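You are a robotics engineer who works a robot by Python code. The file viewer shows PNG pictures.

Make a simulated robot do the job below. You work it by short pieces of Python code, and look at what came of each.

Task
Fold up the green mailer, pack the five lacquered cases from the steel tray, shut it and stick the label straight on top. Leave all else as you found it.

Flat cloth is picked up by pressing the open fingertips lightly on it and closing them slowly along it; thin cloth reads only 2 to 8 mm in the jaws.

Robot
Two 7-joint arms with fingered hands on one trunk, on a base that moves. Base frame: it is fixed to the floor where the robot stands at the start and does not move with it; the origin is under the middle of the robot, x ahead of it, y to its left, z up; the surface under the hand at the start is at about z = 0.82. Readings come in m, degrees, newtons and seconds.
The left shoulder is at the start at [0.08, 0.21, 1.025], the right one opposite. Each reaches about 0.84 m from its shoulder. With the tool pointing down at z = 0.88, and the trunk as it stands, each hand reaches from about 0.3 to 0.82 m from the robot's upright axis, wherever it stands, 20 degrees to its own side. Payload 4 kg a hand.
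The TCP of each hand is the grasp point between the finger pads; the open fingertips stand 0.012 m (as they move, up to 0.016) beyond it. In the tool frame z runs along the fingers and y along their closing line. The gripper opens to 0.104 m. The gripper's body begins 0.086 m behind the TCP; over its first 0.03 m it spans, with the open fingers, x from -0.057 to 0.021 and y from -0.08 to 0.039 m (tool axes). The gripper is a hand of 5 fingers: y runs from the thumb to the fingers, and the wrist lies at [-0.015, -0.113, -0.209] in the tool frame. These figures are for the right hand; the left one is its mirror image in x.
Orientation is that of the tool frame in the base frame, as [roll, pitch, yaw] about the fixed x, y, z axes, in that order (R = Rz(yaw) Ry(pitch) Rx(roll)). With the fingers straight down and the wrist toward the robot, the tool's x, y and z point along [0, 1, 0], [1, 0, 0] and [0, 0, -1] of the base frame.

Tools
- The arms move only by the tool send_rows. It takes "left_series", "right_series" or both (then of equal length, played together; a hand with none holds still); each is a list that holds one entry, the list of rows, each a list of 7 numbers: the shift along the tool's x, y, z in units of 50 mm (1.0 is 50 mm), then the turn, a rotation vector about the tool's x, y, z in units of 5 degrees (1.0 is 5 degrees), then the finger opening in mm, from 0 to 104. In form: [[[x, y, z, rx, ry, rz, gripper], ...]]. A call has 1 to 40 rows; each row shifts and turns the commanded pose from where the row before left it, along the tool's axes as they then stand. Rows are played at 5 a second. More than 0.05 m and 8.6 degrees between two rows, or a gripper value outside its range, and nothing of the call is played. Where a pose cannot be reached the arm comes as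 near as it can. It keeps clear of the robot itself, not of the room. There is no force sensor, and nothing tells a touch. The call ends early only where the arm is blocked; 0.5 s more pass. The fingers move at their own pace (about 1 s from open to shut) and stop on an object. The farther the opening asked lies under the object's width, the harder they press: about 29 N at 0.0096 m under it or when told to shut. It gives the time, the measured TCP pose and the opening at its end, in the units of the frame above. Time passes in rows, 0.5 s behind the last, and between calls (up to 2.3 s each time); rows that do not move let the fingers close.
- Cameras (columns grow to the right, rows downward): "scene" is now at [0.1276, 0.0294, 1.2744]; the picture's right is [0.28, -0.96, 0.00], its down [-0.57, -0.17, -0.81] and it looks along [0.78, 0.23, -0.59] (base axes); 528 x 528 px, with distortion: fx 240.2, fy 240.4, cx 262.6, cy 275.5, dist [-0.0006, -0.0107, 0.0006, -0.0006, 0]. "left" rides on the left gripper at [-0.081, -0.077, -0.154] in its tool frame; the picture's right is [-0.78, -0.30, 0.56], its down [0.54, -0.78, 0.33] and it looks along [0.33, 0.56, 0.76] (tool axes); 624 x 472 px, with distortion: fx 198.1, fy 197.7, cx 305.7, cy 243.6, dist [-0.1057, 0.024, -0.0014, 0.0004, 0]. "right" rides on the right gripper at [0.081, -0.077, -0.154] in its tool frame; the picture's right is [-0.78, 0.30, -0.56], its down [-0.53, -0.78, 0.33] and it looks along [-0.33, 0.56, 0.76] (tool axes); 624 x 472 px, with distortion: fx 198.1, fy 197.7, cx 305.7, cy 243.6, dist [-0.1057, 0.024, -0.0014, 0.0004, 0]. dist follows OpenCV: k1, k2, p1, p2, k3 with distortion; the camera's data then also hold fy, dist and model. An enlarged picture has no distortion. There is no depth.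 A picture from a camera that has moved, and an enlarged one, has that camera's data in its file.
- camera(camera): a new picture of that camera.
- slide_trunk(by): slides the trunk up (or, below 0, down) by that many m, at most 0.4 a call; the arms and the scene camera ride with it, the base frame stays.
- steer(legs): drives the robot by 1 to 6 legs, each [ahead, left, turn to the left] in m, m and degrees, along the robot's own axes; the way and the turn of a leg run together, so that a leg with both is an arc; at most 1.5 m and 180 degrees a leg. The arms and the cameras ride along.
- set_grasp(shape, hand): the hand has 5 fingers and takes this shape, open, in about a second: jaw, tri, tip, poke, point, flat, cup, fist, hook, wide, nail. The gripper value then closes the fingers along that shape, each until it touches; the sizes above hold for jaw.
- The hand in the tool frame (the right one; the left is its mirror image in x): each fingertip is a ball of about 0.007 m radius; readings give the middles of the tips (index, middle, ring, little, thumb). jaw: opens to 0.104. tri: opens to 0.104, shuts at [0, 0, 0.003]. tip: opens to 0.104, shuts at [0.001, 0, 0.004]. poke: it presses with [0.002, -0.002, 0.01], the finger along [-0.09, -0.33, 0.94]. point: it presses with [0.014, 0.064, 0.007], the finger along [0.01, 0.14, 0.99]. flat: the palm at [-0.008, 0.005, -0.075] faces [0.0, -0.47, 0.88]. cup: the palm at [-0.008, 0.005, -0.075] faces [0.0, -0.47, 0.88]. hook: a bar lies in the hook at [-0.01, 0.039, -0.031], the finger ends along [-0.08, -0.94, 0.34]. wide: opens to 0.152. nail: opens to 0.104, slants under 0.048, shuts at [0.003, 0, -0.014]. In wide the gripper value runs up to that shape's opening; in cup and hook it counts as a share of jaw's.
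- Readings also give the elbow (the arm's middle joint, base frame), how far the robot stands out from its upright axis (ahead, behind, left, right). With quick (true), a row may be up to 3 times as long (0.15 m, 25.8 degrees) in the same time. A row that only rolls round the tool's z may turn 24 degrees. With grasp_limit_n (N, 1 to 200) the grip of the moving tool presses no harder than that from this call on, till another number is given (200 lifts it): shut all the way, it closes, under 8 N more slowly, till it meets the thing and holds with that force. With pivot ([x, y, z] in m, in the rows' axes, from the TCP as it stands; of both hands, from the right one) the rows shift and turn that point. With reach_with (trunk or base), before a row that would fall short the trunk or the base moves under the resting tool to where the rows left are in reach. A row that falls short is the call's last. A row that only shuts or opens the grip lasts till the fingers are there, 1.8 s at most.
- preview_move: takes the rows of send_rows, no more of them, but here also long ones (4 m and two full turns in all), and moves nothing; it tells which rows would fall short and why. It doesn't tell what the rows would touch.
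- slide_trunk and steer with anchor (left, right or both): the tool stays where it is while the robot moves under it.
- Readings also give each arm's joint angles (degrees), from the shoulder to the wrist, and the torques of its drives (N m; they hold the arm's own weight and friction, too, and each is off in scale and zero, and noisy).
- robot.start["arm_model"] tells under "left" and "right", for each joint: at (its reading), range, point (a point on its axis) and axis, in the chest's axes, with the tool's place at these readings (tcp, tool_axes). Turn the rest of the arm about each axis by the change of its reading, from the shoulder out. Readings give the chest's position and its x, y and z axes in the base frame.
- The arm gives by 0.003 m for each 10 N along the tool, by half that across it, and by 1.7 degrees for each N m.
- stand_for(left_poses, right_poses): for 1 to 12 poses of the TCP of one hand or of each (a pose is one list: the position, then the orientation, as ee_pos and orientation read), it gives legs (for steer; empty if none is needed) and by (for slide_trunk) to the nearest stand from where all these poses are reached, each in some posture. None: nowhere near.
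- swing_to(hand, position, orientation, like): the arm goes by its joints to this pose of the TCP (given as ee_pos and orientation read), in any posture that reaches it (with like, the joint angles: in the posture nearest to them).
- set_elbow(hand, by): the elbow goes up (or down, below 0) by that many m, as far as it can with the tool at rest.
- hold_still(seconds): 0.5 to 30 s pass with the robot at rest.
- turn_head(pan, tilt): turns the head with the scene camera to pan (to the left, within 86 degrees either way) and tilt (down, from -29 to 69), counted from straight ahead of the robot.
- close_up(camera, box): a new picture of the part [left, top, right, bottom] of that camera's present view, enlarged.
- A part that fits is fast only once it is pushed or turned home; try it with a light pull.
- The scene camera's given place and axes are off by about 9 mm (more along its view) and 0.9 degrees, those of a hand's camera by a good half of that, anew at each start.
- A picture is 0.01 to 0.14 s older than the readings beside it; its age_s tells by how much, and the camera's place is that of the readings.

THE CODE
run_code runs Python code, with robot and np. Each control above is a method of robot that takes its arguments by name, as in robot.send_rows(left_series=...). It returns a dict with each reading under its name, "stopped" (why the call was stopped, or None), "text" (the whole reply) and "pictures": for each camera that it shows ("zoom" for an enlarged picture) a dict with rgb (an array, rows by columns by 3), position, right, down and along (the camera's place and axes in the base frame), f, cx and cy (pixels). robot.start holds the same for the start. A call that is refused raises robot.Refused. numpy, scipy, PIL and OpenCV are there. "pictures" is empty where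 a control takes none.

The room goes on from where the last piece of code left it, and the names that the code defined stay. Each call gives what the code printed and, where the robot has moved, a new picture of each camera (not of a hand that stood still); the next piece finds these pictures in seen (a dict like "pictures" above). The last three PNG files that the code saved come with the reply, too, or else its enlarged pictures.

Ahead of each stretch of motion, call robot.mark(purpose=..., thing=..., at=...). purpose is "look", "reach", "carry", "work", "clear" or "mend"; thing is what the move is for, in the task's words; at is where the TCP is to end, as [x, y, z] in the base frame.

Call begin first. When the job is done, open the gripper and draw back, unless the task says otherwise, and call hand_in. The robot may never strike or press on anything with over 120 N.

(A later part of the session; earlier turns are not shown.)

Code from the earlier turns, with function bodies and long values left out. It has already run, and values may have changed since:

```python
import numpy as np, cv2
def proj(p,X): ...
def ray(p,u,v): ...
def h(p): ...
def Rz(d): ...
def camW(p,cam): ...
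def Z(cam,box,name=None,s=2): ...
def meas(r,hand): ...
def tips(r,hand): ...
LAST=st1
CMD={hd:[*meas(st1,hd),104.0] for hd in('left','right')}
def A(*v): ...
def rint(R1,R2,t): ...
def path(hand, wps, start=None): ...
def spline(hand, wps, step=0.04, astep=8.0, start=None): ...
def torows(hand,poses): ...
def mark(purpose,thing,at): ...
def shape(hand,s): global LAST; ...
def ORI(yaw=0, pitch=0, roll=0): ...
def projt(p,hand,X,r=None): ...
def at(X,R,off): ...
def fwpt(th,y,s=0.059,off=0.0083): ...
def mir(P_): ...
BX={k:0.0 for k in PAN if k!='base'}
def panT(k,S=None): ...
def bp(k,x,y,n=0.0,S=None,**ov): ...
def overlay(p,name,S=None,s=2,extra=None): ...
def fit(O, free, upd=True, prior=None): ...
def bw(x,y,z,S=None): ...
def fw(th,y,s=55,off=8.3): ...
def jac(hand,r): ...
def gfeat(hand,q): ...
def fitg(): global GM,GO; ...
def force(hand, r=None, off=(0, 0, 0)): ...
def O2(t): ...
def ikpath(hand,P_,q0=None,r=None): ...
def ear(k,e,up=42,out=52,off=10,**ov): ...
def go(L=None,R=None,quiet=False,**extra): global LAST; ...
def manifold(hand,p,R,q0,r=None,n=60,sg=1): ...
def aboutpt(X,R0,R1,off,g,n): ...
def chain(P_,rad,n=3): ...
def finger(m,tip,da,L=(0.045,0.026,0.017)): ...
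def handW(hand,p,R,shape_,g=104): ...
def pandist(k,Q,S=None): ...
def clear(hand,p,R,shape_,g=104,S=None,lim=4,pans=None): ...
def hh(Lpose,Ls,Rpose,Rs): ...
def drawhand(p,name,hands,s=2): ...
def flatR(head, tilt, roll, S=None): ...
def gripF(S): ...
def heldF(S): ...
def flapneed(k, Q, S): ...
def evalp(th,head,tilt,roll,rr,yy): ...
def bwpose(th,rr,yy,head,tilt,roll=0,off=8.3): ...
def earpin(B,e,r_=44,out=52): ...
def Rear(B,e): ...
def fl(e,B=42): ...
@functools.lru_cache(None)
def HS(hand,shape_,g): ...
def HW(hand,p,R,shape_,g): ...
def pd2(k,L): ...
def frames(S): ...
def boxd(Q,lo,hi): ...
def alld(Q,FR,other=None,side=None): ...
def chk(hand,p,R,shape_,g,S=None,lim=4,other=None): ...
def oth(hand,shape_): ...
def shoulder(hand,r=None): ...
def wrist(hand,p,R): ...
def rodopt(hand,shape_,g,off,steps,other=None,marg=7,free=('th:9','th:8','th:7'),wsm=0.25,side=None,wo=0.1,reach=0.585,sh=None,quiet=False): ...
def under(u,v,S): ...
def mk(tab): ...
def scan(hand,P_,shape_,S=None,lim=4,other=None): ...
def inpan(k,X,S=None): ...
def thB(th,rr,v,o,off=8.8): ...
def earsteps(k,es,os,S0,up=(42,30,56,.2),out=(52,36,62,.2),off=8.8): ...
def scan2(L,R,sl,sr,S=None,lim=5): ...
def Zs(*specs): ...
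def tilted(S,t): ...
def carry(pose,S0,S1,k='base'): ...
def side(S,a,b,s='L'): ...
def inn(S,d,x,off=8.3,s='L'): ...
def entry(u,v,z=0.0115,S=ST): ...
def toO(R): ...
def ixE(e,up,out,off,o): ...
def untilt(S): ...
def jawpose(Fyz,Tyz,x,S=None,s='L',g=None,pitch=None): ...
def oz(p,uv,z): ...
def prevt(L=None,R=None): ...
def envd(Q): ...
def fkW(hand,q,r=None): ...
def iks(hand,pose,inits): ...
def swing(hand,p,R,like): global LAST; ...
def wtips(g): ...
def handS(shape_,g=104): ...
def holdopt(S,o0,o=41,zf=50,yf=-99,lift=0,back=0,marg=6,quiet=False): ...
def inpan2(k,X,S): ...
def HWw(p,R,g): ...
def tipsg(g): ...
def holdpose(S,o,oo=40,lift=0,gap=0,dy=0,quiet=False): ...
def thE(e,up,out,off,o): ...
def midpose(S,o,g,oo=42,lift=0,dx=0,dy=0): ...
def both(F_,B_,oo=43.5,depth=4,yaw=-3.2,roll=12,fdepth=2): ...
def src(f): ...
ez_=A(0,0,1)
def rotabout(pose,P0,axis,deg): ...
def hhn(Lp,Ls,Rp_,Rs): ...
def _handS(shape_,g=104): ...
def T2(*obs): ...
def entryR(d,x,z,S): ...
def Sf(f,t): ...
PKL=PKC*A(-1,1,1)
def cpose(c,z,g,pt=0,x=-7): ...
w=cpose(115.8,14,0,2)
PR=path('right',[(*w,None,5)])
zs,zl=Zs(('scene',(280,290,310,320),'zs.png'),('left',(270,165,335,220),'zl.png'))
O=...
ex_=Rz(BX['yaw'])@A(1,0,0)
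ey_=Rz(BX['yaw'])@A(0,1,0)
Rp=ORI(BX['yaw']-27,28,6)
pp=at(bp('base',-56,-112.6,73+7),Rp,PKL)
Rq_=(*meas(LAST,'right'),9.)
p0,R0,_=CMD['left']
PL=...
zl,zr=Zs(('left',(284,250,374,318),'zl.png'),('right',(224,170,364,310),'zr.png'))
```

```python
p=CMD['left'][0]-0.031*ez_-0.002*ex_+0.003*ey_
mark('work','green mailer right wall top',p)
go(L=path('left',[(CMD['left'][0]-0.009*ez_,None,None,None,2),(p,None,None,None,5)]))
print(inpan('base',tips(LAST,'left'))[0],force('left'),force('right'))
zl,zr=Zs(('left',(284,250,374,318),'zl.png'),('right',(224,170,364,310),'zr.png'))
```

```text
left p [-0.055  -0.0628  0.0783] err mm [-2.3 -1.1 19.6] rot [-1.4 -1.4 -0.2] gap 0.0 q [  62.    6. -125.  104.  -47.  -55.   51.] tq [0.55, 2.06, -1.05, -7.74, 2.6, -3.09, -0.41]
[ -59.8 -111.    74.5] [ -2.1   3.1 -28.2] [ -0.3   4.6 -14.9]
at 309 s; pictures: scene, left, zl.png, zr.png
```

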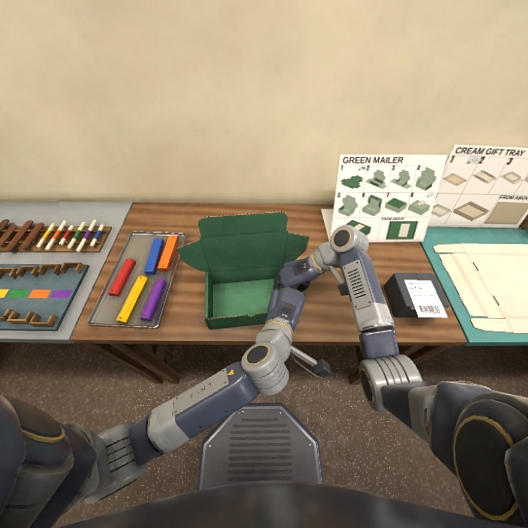

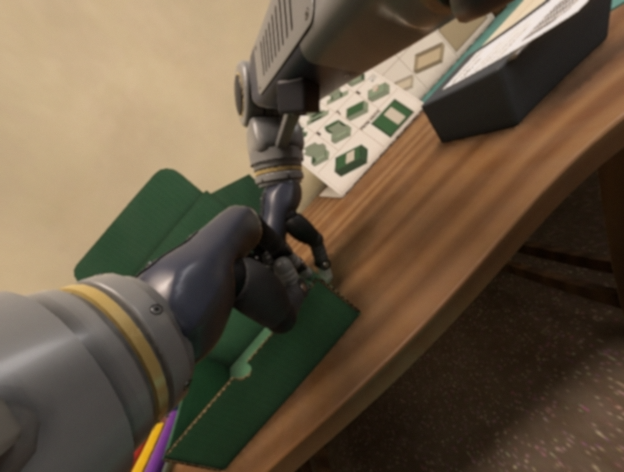

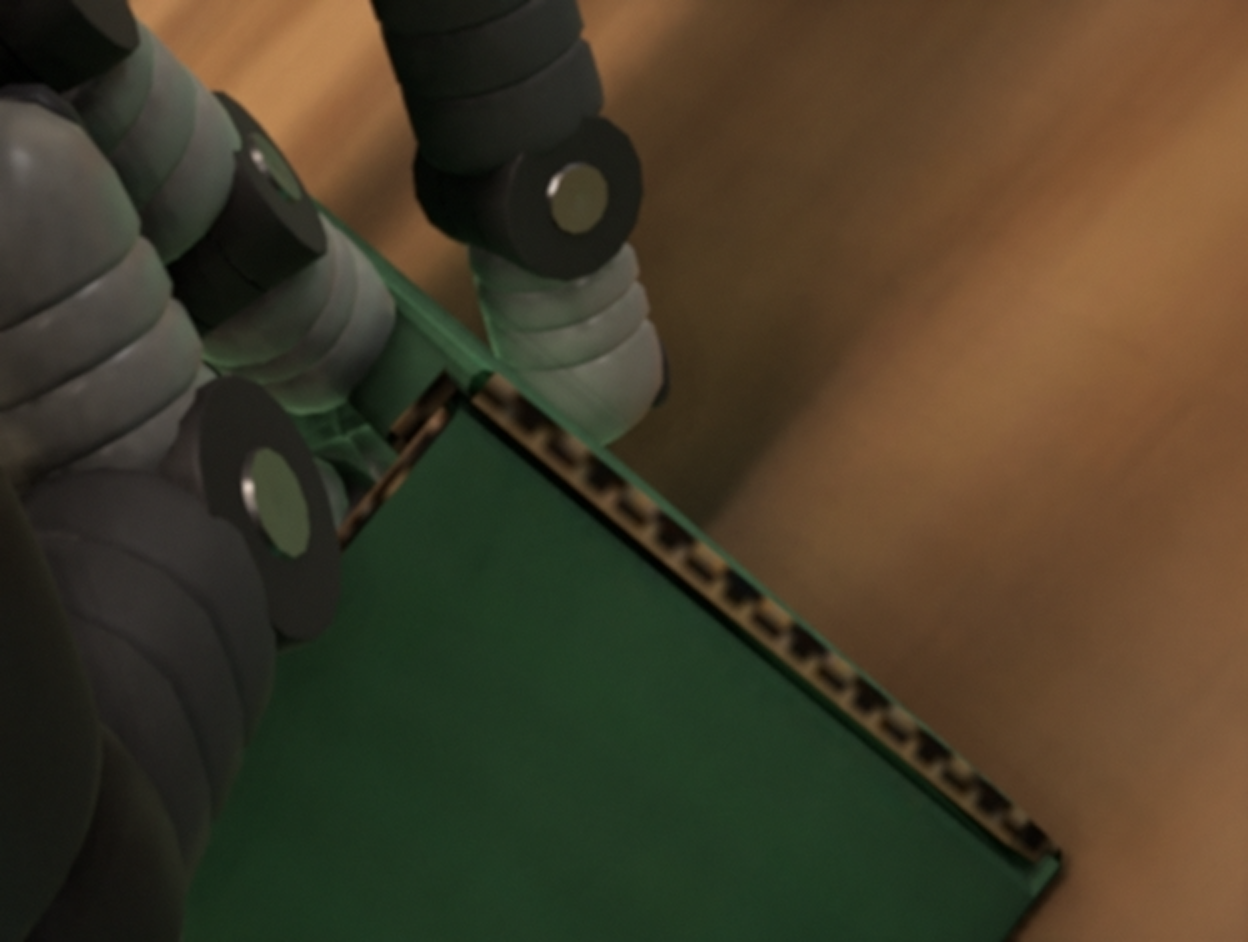

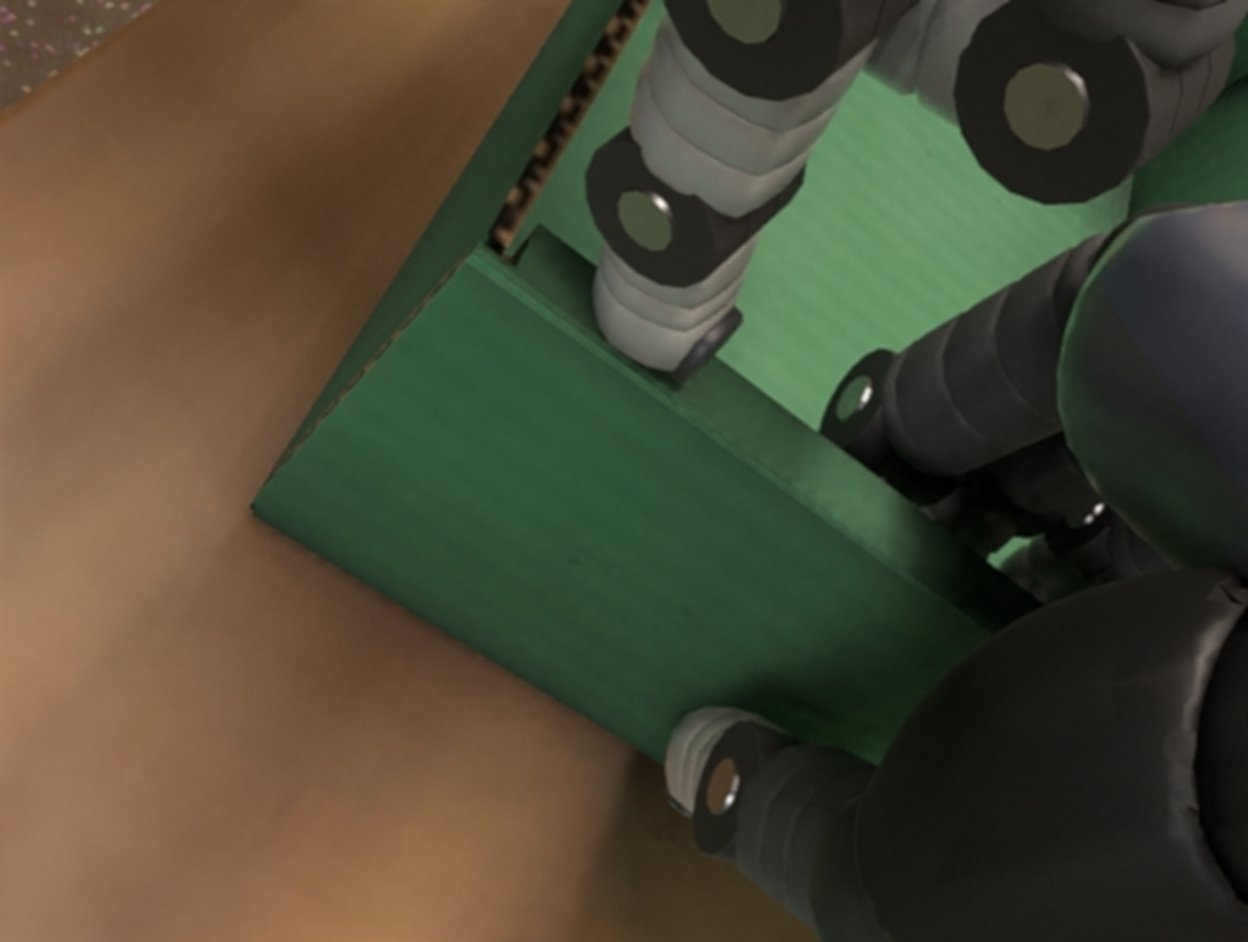

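```python
zt=Z('scene',(85,222,195,332),'zt.png')
ps=camW(robot.camera(camera='scene')['pictures']['scene'],'scene'); print(ps['position'])
zsh=Z('scene',(330,150,450,250),'zsh.png')
```

```text
[-0.3441  0.0286  0.6392]
at 309 s; pictures: zt.png, zsh.png
```

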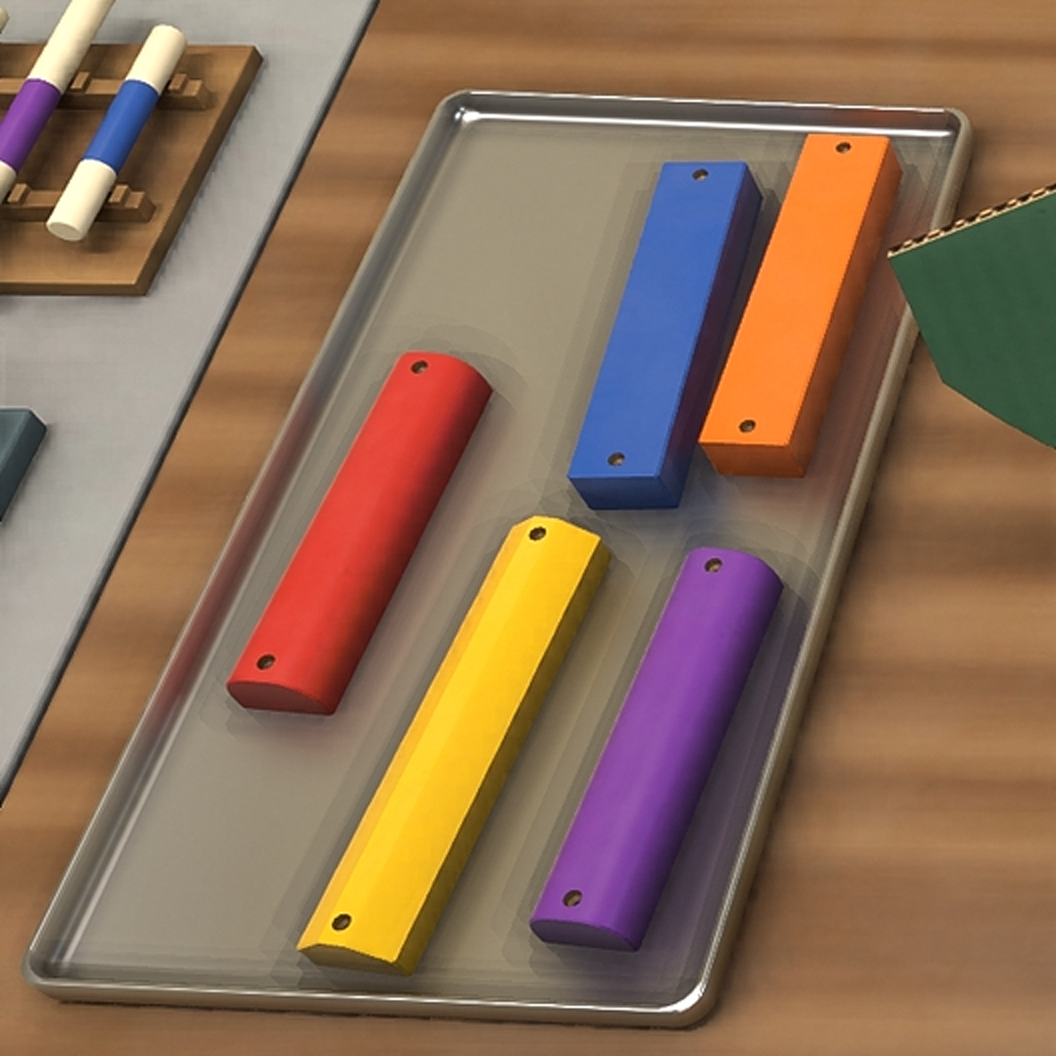

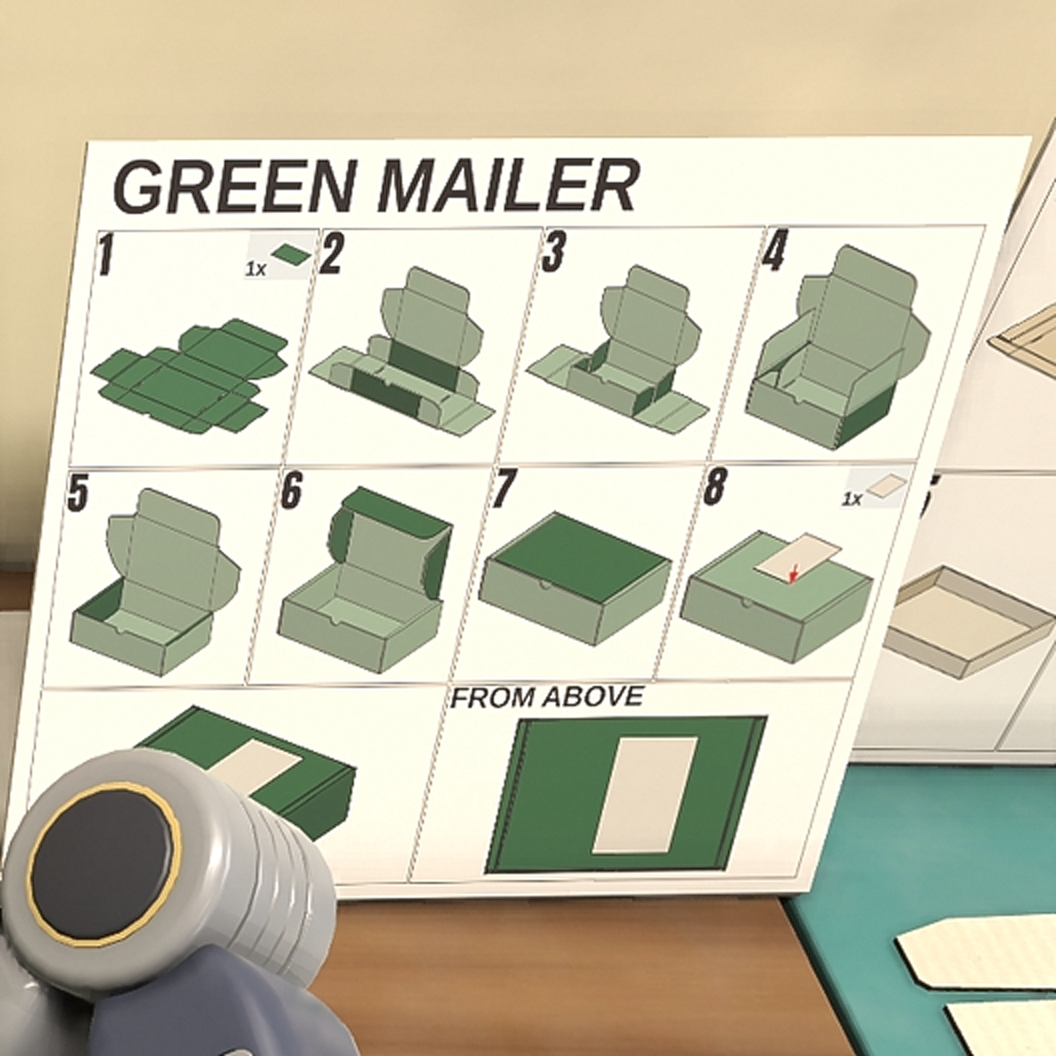

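```python
def zup(p,uvb,uvt,z0):
    B_=oz(p,uvb,z0); o,d=ray(p,*h(uvt)); s=((B_[:2]-o[:2])@d[:2])/(d[:2]@d[:2]); return B_.round(4),round((o+s*d)[2],4)
z0=0.002
for nm,b,t in(('blue FL',(589,508),(570,478)),('blue FR',(678,507),(659,475)),('or FL',(717,474),(699,442)),('or FR',(804,476),(790,444)),('red FL',(243,710),(226,688)),('yel FL',(318,967),(298,946)),('pur FL',(547,946),(530,925))):
    print(nm,zup(zt,b,t,z0))
for nm,pts,z in(('blue top',[(570,478),(659,475),(746,162),(663,163),(616,459),(699,175)],0.019),('orange top',[(699,442),(790,444),(890,136),(809,135),(747,426),(843,148)],0.019),('red holes',[(266,661),(419,367)],0.021),('yel holes',[(342,921),(537,534)],0.021),('pur holes',[(573,898),(713,565)],0.021),
   ('red bot',[(243,710),(331,714),(492,392)],z0),('yel bot',[(318,967),(412,975),(609,565)],z0),('pur bot',[(547,946),(638,950),(783,595)],z0),('tray rim',[(30,975),(705,1010),(965,115),(455,95)],0.012)):
    print(nm,[tuple(oz(zt,u,z)[:2].round(4).tolist()) for u in pts])
print(shoulder('left'),shoulder('right'),LAST['robot x, y, heading'],LAST['stands out'])
```

```text
blue FL (array([0.0998, 0.3841, 0.002 ]), np.float64(0.019))
blue FR (array([0.1   , 0.3546, 0.002 ]), np.float64(0.0203))
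or FL (array([0.1135, 0.3446, 0.002 ]), np.float64(0.0201))
or FR (array([0.1124, 0.3152, 0.002 ]), np.float64(0.0197))
red FL (array([0.0232, 0.4726, 0.002 ]), np.float64(0.0143))
yel FL (array([-0.064 ,  0.4215,  0.002 ]), np.float64(0.0155))
pur FL (array([-0.0582,  0.3564,  0.002 ]), np.float64(0.0158))
blue top [(0.1001, 0.3838), (0.101, 0.3551), (0.2409, 0.3568), (0.2406, 0.3866), (0.1077, 0.3707), (0.2346, 0.3723)]
orange top [(0.1144, 0.3451), (0.1133, 0.3148), (0.2536, 0.307), (0.2543, 0.3367), (0.1209, 0.3306), (0.2477, 0.323)]
red holes [(0.0297, 0.4582), (0.1453, 0.4453)]
yel holes [(-0.0582, 0.4075), (0.0765, 0.3875)]
pur holes [(-0.0518, 0.3431), (0.064, 0.3285)]
red bot [(0.0232, 0.4726), (0.0215, 0.4447), (0.1491, 0.4298)]
yel bot [(-0.064, 0.4215), (-0.0669, 0.3934), (0.0769, 0.3718)]
pur bot [(-0.0582, 0.3564), (-0.0598, 0.3294), (0.0646, 0.3124)]
tray rim [(-0.0698, 0.4969), (-0.0831, 0.3011), (0.271, 0.2842), (0.2823, 0.4762)]
[-0.3785  0.2316  0.4261] [-0.3808 -0.1884  0.4255] [0.3819, 0.4464, -21.5] [0.528, 0.27, 0.319, 0.299]
at 309 s; pictures: none, as the robot has not moved
```

```python
BX.update(pR=89,iR=90,sR=91,eFR=90,eBR=90,eFL=90,eBL=90,sL=90.5)
CASE={'blue':(0.1707,0.3706,0.8,0.140),'orange':(0.1839,0.326,-3.3,0.141),'red':(0.0875,0.452,-6.4,0.130),'yellow':(0.009,0.3978,-8.4,0.150),'purple':(0.006,0.336,-7.2,0.130)}
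GOFF=A(0.001,-0.0005,0.0032)   # left hand: middle of the grip
for roll in(10,15,20):
  for pitch in(0,-4):
    R=ORI(-91.3,pitch,roll); p=at(A(0.168,0.3495,0.0125),R,GOFF)
    print(roll,pitch,round(np.linalg.norm(wrist('left',p,R)-shoulder('left')),3),ikpath('left',[(p,R,80)]*3,q0=[30,65,-97,40,100,-56,-62])[-1])
R=ORI(-91.3,0,20); p=at(A(0.168,0.3495,0.0125),R,GOFF)
PL=spline('left',[(A(-0.07,0.0,0.13),ORI(-25,20,5),104),(A(-0.04,0.25,0.14),ORI(-70,5,10),104),(p+A(-0.03,0,0.08),R,80),(p,R,80)])
print(robot.preview_move(left_series=[torows('left',PL)])['text'])
for x in(-5,0,5,10,15):
  for roll in(20,):
    R=ORI(BX['yaw'],0,roll); p=at(bw(x/1000,0,0.014),R,GOFF); print(x,chk('left',p,R,'jaw',68,lim=12))
```

```text
10 0 0.609 (array([  25.,   70.,  -53.,    2.,   90.,  -81., -127.]), np.float64(0.005), np.float64(1.1))
10 -4 0.6 (array([  24.,   70.,  -55.,    2.,   89.,  -79., -125.]), np.float64(0.0), np.float64(0.1))
15 0 0.594 (array([  29.,   67.,  -54.,   10.,   91.,  -79., -127.]), np.float64(0.0), np.float64(0.0))
15 -4 0.584 (array([  33.,   65.,  -59.,   20.,   90.,  -75., -120.]), np.float64(0.0), np.float64(0.0))
20 0 0.581 (array([  36.,   62.,  -56.,   22.,   92.,  -75., -126.]), np.float64(0.0), np.float64(0.0))
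20 -4 0.57 (array([  38.,   61.,  -61.,   29.,   90.,  -72., -120.]), np.float64(0.0), np.float64(0.0))
every row is in reach
left fingertips at the last pose, as now bent (base frame): [[1.073, 0.521, 0.831], [1.07, 0.532, 0.883], [1.082, 0.53, 0.896], [1.091, 0.528, 0.906], [1.058, 0.535, 0.872]]
-5 f0:9-base 1 f0:9-table 4
0 f0:9-base 1 f0:3-B 8 f0:9-table 4
5 f0:9-base 1 f0:3-B 3 f2:3-lid 8 f0:9-table 4
10 f0:9-base 1 f0:3-B -2 f2:3-lid 3 f0:9-table 4
15 f0:9-base 1 f0:3-B -7 f2:3-lid -1 f0:9-table 4
at 309 s; pictures: scene
```

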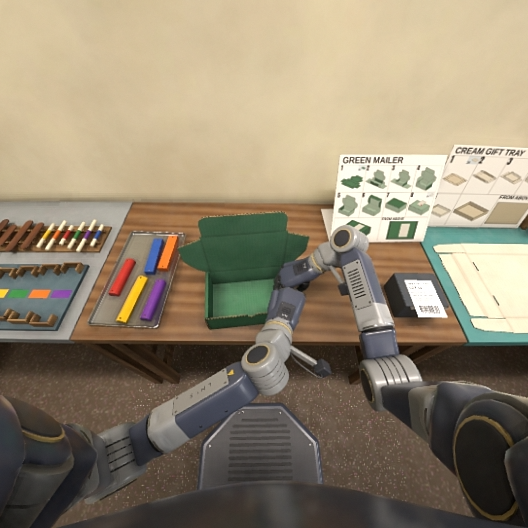

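```python
Rg=ORI(-91.3,-2,19); pg=at(A(0.168,0.3495,0.0125),Rg,GOFF)
p0,R0,_=CMD['left']; pm=meas(LAST,'left')[0]
PL=path('left',[(pm+A(-0.003,0.002,0.012),R0,104,None,2)])
ph=pg+A(-0.045,0,0.075)
PL+=spline('left',[(A(-0.072,0.0,0.122),ORI(-26,22,5),104),(A(-0.055,0.2,0.135),ORI(-58,8,9),104),(A(0.02,0.335,0.12),ORI(-84,0,16),104),(ph,Rg,104)],step=0.04,astep=6,start=PL[-1])
pr,Rr_=meas(LAST,'right'); Rr_=ORI(BX['yaw']+90,2,0)
PR=path('right',[(pr+0.001*ez_,Rr_,0,None,2)])+[(pr+0.001*ez_,Rr_,g_) for g_ in(0,20,36)]
PR+=spline('right',[(pr+A(0,0,0.035),Rr_,48),(pr+A(-0.002,-0.008,0.08),ORI(92,4,0),60),(A(-0.03,-0.21,0.15),ORI(75,8,0),80)],step=0.028,start=PR[-1])
scan2(PL,PR,'poke','jaw',lim=5); print(len(PL),len(PR),prevt(PL,PR))
mark('reach','blue and orange lacquered cases',ph)
go(PL,PR)
shape('left','jaw')
zs=Z('scene',(195,255,315,335),'zs.png')
pl=camW(robot.camera(camera='left')['pictures']['left'],'left'); u=proj(pl,A(0.177,0.345,0.02))[0]; print(u)
zl=Z('left',(u[0]-100,u[1]-76,u[0]+100,u[1]+76),'zl.png')
```

```text
0 L [-0.055 -0.061  0.074] f0:9-F 5 f0:9-eFR -1 f0:9-sR -1 f0:9-pR -7 f0:9-iR -7 | R [ 0.003 -0.066  0.019] f0:9-base 5 f0:9-eFR -2 f1:9-eBR -2 th:9-sR -2 f3:3-pR 2 f0:9-iR -7 | hh 18
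1 L [-0.058 -0.061  0.09 ]  | R [ 0.004 -0.067  0.023] f0:9-eFR -3 f1:9-eBR -3 th:9-sR -2 f3:3-pR 0 f0:9-iR -7 | hh 24
2 L [-0.068 -0.028  0.112]  | R [ 0.004 -0.067  0.023] f0:9-eFR -3 f1:9-eBR -3 th:9-sR -2 f3:3-pR 0 f0:9-iR -7 | hh 41
3 L [-0.072  0.006  0.123]  | R [ 0.004 -0.067  0.023] f0:9-iR 3 | hh 60
17 15 every row is in reach
left p [0.1227 0.3498 0.0896] err mm [ 1.7  0.9 -0.6] rot [-0.6  0.  -0.2] gap 0.0 q [  56.   75.  -93.   55.  119.  -66. -109.] tq [0.16, 14.35, 3.46, 0.04, 0.5, 0.14, 0.07]
right p [-0.0312 -0.2107  0.1506] err mm [-1.2 -0.7  0.6] rot [-0.  -0.1  0.2] gap 0.0808 q [  48.   32.  -28.   97.   67. -112.  -64.] tq [0.55, 10.97, 3.32, 3.96, 0.76, 0.44, -0.09]
left jaw 0.0941 [[-0.0053, 0.0567, 0.0026], [0.0115, 0.0552, 0.0046], [0.0268, 0.0525, 0.0011], [0.0433, 0.0493, -0.0154], [-0.001, -0.0554, 0.0021]]
[319.035  295.4211]
at 315 s; pictures: scene, right, left, zs.png, zl.png
```

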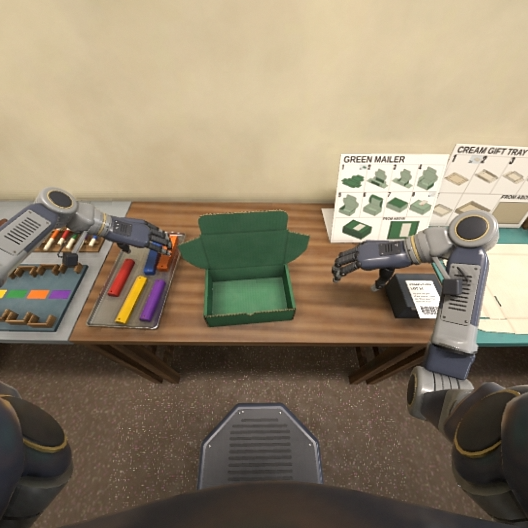

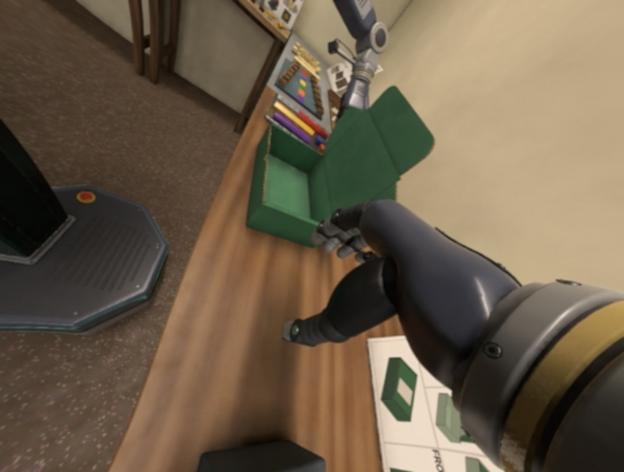

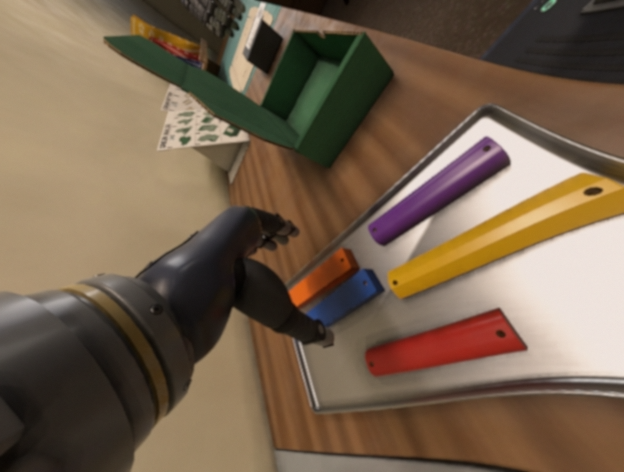

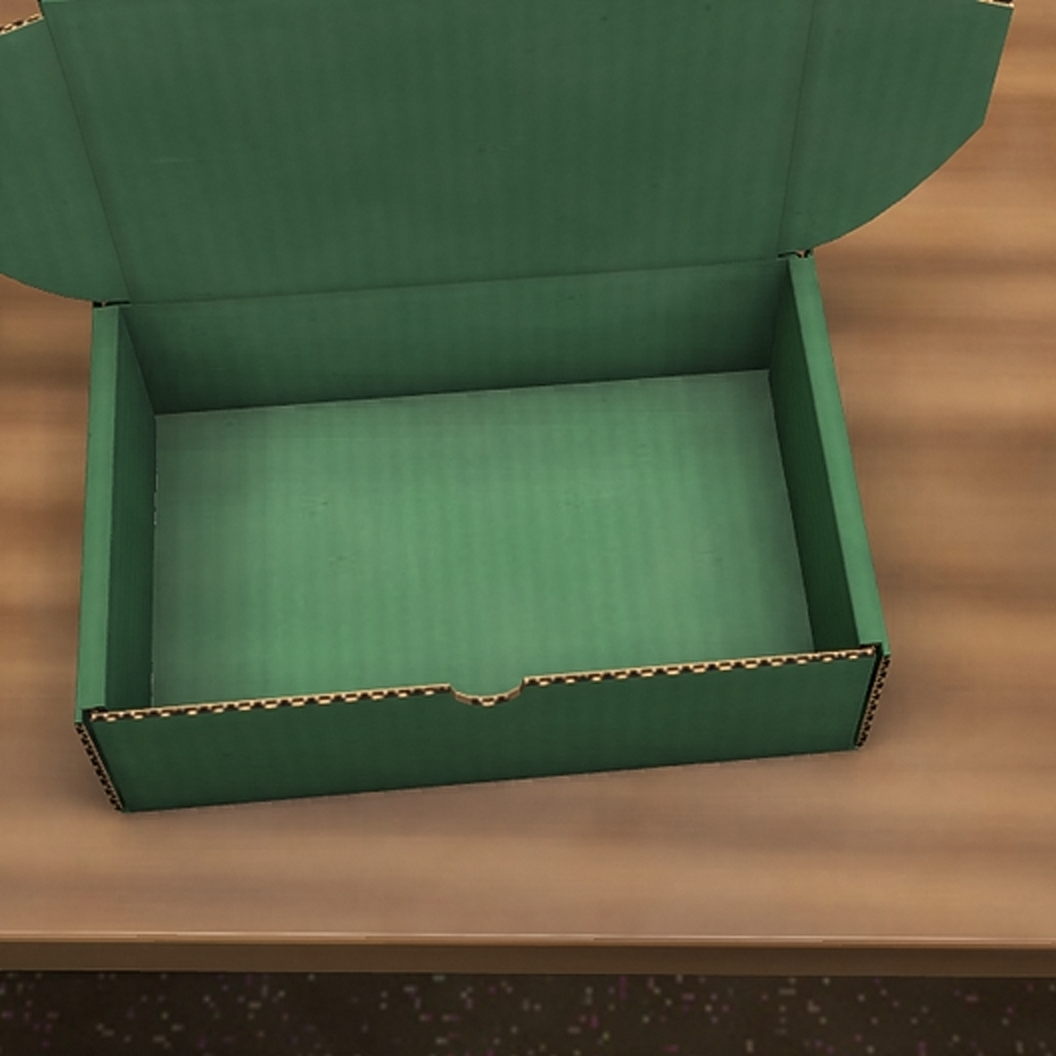

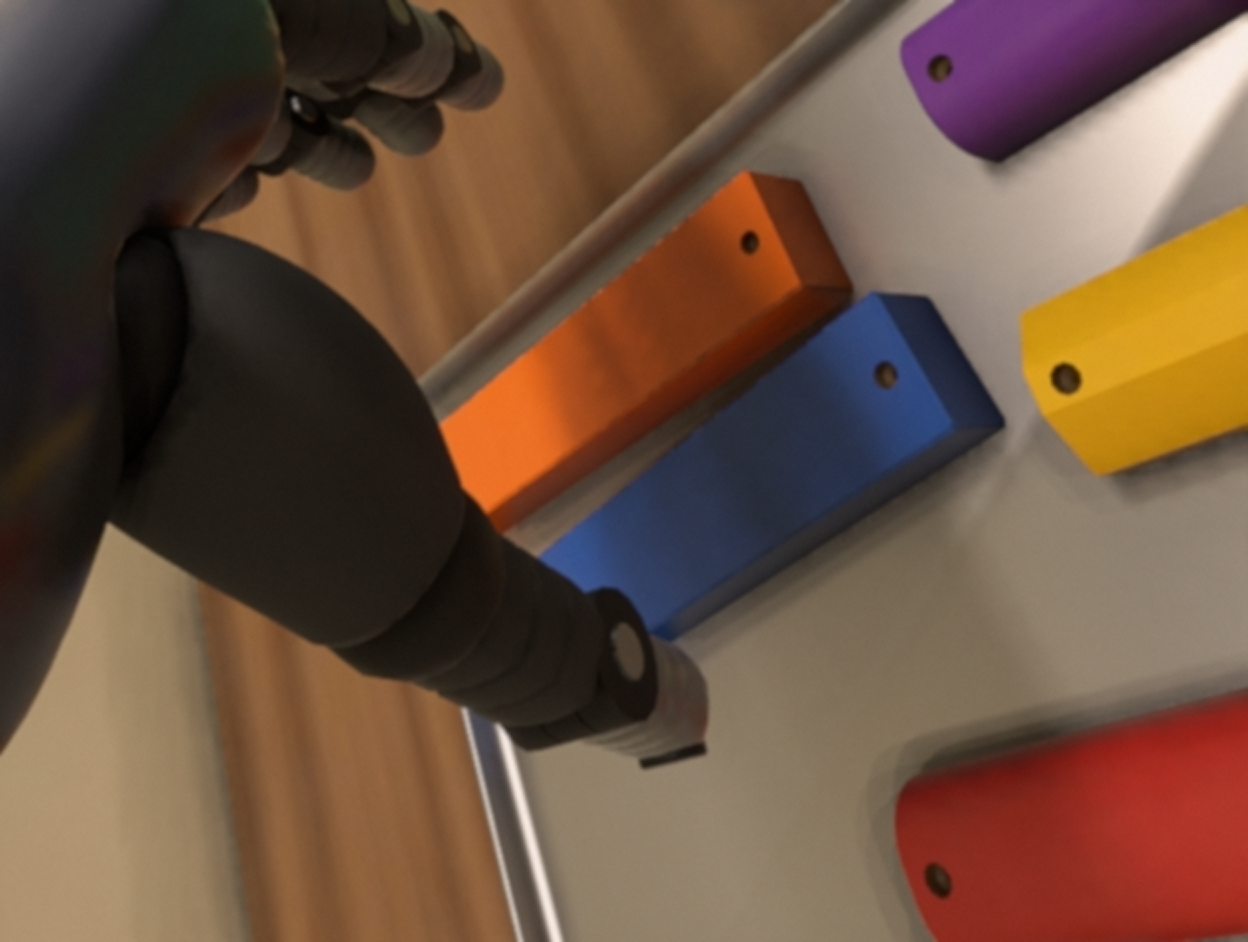

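```python
for nm,a,b in(('or FR top',(790,444),(748,170)),('or FL top',(699,442),(803,286)),('or FL bot',(717,474),(852,290)),('or FR bot',(804,476),(800,180)),('bl FR top',(659,475),(876,293)),('bl FL top',(570,478),(955,427)),('bl FL bot',(589,508),(1004,425)),('or hole',(747,426),(750,242)),('bl hole',(616,459),(886,375)),('pur hole',(713,565),(939,68)),('yel hole',(537,534),(1066,378)),('red hole',(419,367),(937,880))):
    X,e=T2((zt,a),(zl,b)); print(nm,X.round(4),e,'handcam only',oz(zl,b,{'top':0.0195,'bot':0.002,'hole':0.0195}[nm.split()[-1]])[:2].round(4))
print('or right edge',[oz(zl,u,0.0195)[:2].round(4) for u in((748,170),(600,290),(445,418))],'rim',[oz(zl,u,0.011)[:2].round(4) for u in((700,130),(560,265),(430,385))])
print('blue left edge',[oz(zl,u,0.0195)[:2].round(4) for u in((955,427),(655,630))])
O=[(zs,(124,810),'base',(-74.7,117.7)),(zs,(858,747),'base',(-74.7,-117.7)),(zs,(92,716),'F',(-143,115)),(zs,(876,649),'F',(-143,-115)),(zs,(451,688),'F',(-143,10.5)),(zs,(523,682),'F',(-143,-10.5)),(zs,(156,415),'base',(73.5,110.4,1.25)),(zs,(768,369),'base',(73.5,-110.4,1.25)),(zs,(129,302),'B',(144.5,107.5,1.25)),(zs,(779,256),'B',(144.5,-107.5,1.25)),(zs,(984,124),'dR',(206,-167))]
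fit(O,['x','y','yaw','F','B','lid'])
```

```text
or FR top [0.1099 0.3136 0.0211] [1.6 1.6] handcam only [0.109  0.3133]
or FL top [0.1107 0.3434 0.0218] [1.3 1.3] handcam only [0.1106 0.3428]
or FL bot [0.1106 0.3433 0.0044] [0.9 0.9] handcam only [0.1109 0.3427]
or FR bot [0.1094 0.3143 0.0036] [1.5 1.5] handcam only [0.1086 0.314 ]
bl FR top [0.0976 0.3538 0.0212] [1.5 1.5] handcam only [0.0968 0.3537]
bl FL top [0.0972 0.3827 0.0208] [1.3 1.3] handcam only [0.0964 0.3828]
bl FL bot [0.0969 0.3829 0.004 ] [1.3 1.3] handcam only [0.0966 0.3828]
or hole [0.1164 0.3284 0.023 ] [1.2 1.2] handcam only [0.1172 0.327 ]
bl hole [0.1033 0.3685 0.0227] [1.3 1.3] handcam only [0.1037 0.3678]
pur hole [0.061  0.3274 0.0235] [1.2 1.2] handcam only [0.0611 0.3258]
yel hole [0.0735 0.3863 0.0232] [1.3 1.3] handcam only [0.0737 0.3859]
red hole [0.1435 0.4446 0.0214] [1.2 1.2] handcam only [0.1434 0.4447]
or right edge [array([0.109 , 0.3133]), array([0.1628, 0.3094]), array([0.2361, 0.3047])] rim [array([0.1206, 0.2907]), array([0.1801, 0.2895]), array([0.2491, 0.2867])]
blue left edge [array([0.0964, 0.3828]), array([0.1868, 0.3844])]
{'x': 6.1, 'y': 52.9, 'yaw': 4.6, 'F': 90.8, 'B': 90.4, 'lid': 1.0} res mm [0.5 0.2 0.2 0.7 0.7 0.6 0.8 0.6 0.3 0.3 0.3]
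at 315 s; pictures: none, as the robot has not moved
```

```python
ex_=Rz(BX['yaw'])@A(1,0,0); ey_=Rz(BX['yaw'])@A(0,1,0)
Rg=ORI(-92.3,-0.5,19); pg=at(A(0.167,0.3477,0.015),Rg,GOFF)
PL=spline('left',[(pg+A(-0.012,0,0.04),Rg,81),(pg+A(-0.002,0,0.018),Rg,81),(pg,Rg,81)],step=0.016)
PL[0]=(PL[0][0],PL[0][1],85); PL=[PL[0]]+[(w[0],w[1],81) for w in PL[1:]]
print(len(PL),prevt(L=PL))
mark('reach','blue and orange lacquered cases',pg)
go(L=PL); print(tips(LAST,'left').round(4),force('left'))
zl=Z('left',(230,180,430,380),'zl.png'); zs=Z('scene',(130,222,200,292),'zs.png')
```

```text
6 every row is in reach
left p [0.1655 0.3472 0.0178] err mm [ 0.5 -0.   0.1] rot [-0.6 -0.1  0.2] gap 0.0805 q [  40.   68.  -87.   27.  120.  -70. -125.] tq [0.22, 15.25, 1.35, 0.24, 0.48, -0.23, 0.01]
[[0.1596 0.3005 0.0124]
 [0.1754 0.2989 0.0178]
 [0.189  0.2982 0.027 ]
 [0.199  0.2986 0.0449]
 [0.1684 0.3961 0.0153]] [-1.7 -0.3 -1.1]
at 320 s; pictures: scene, left, zl.png, zs.png
```

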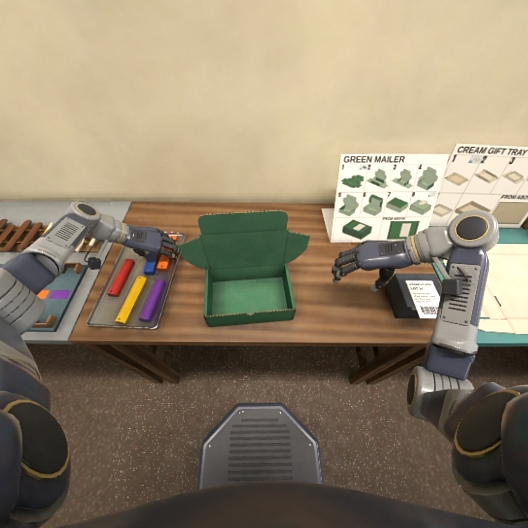

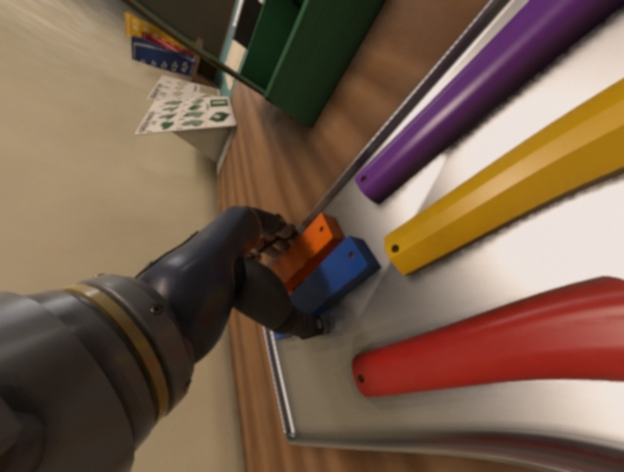

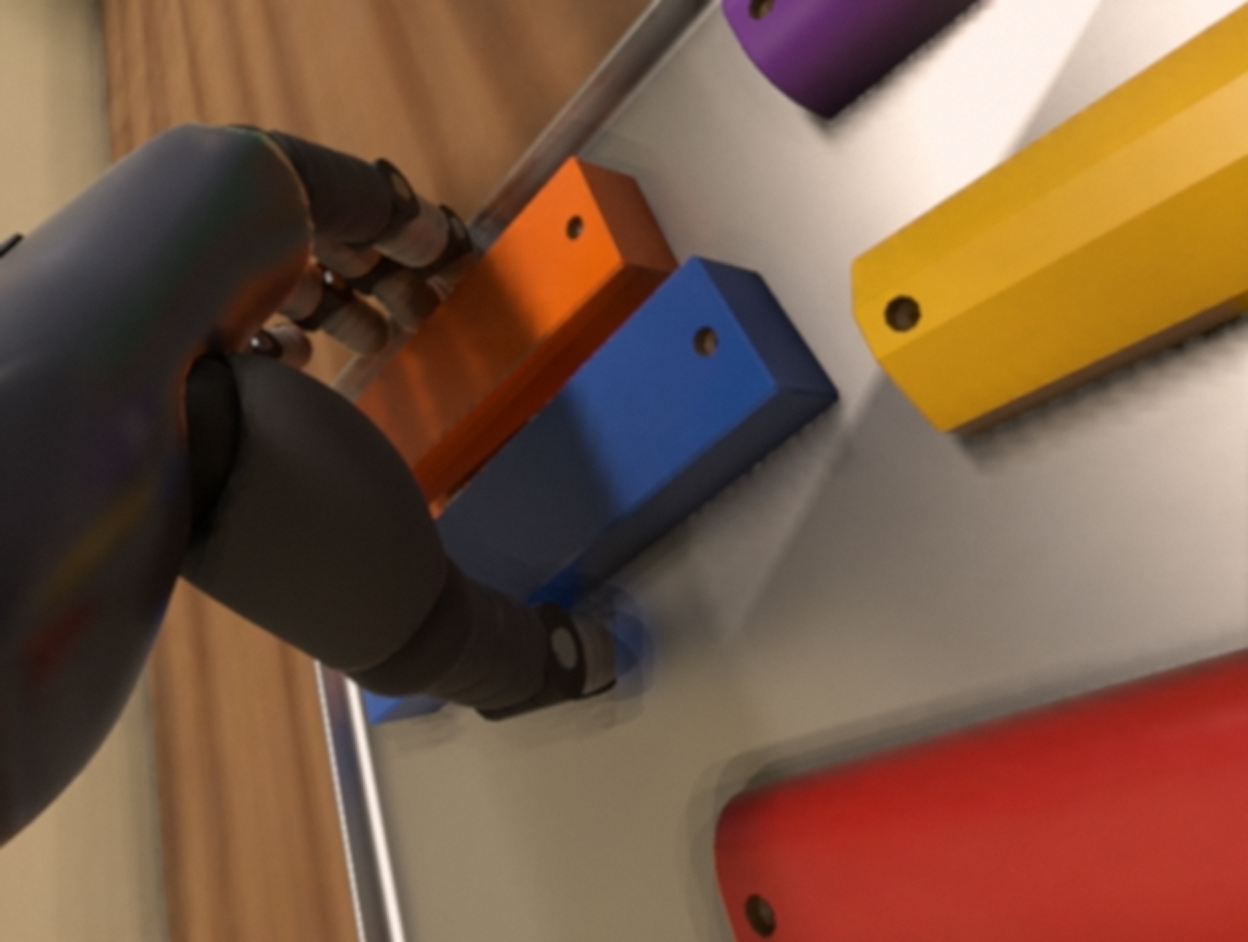

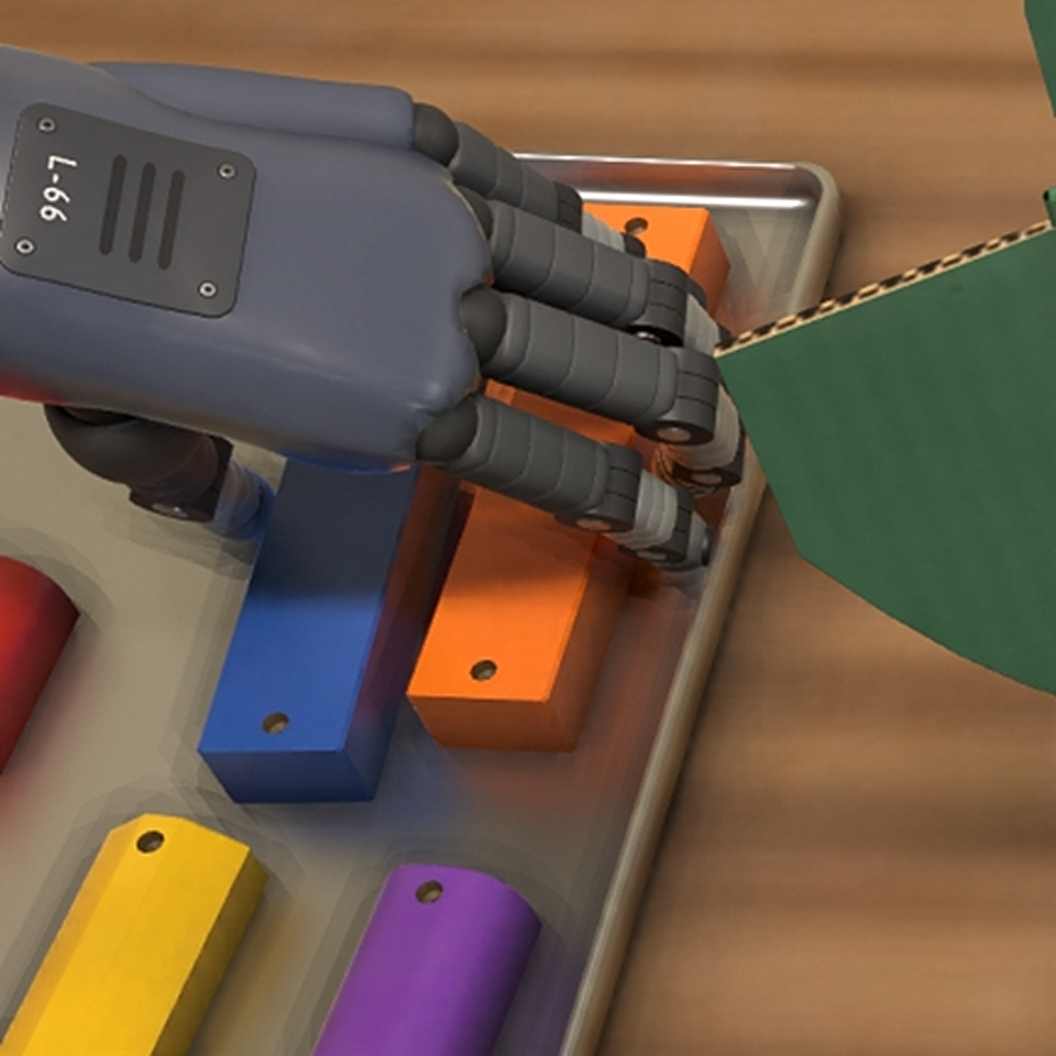

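```python
PL=[(pg,Rg,g_) for g_ in(74,68,63,58,53,46,46)]
PL+=path('left',[(pg+A(-0.004,0.001,0.012),Rg,46,None,2),(pg+A(-0.02,0.002,0.04),Rg,46,None,2)],start=PL[-1])
mark('carry','blue and orange lacquered cases',bw(0,0,0.015))
go(L=PL); print(LAST['left_fingertips'],force('left'))
zl=Z('left',(230,180,430,380),'zl.png'); zs=Z('scene',(120,212,200,292),'zs.png')
```

```text
left p [0.1449 0.3481 0.0562] err mm [-0.1 -1.2 -1.5] rot [-0.4 -0.1 -0.1] gap 0.0518 q [  49.   71.  -90.   42.  120.  -69. -117.] tq [0.47, 15.56, 3.22, 0.49, 0.74, -0.08, 0.02]
[[-0.0062, 0.0377, 0.0033], [0.0111, 0.0377, 0.0036], [0.0269, 0.0336, 0.0001], [0.0428, 0.0339, -0.0118], [-0.0003, -0.0318, 0.0026]] [-1.6 -0.1  1.2]
at 329 s; pictures: scene, left, zl.png, zs.png
```

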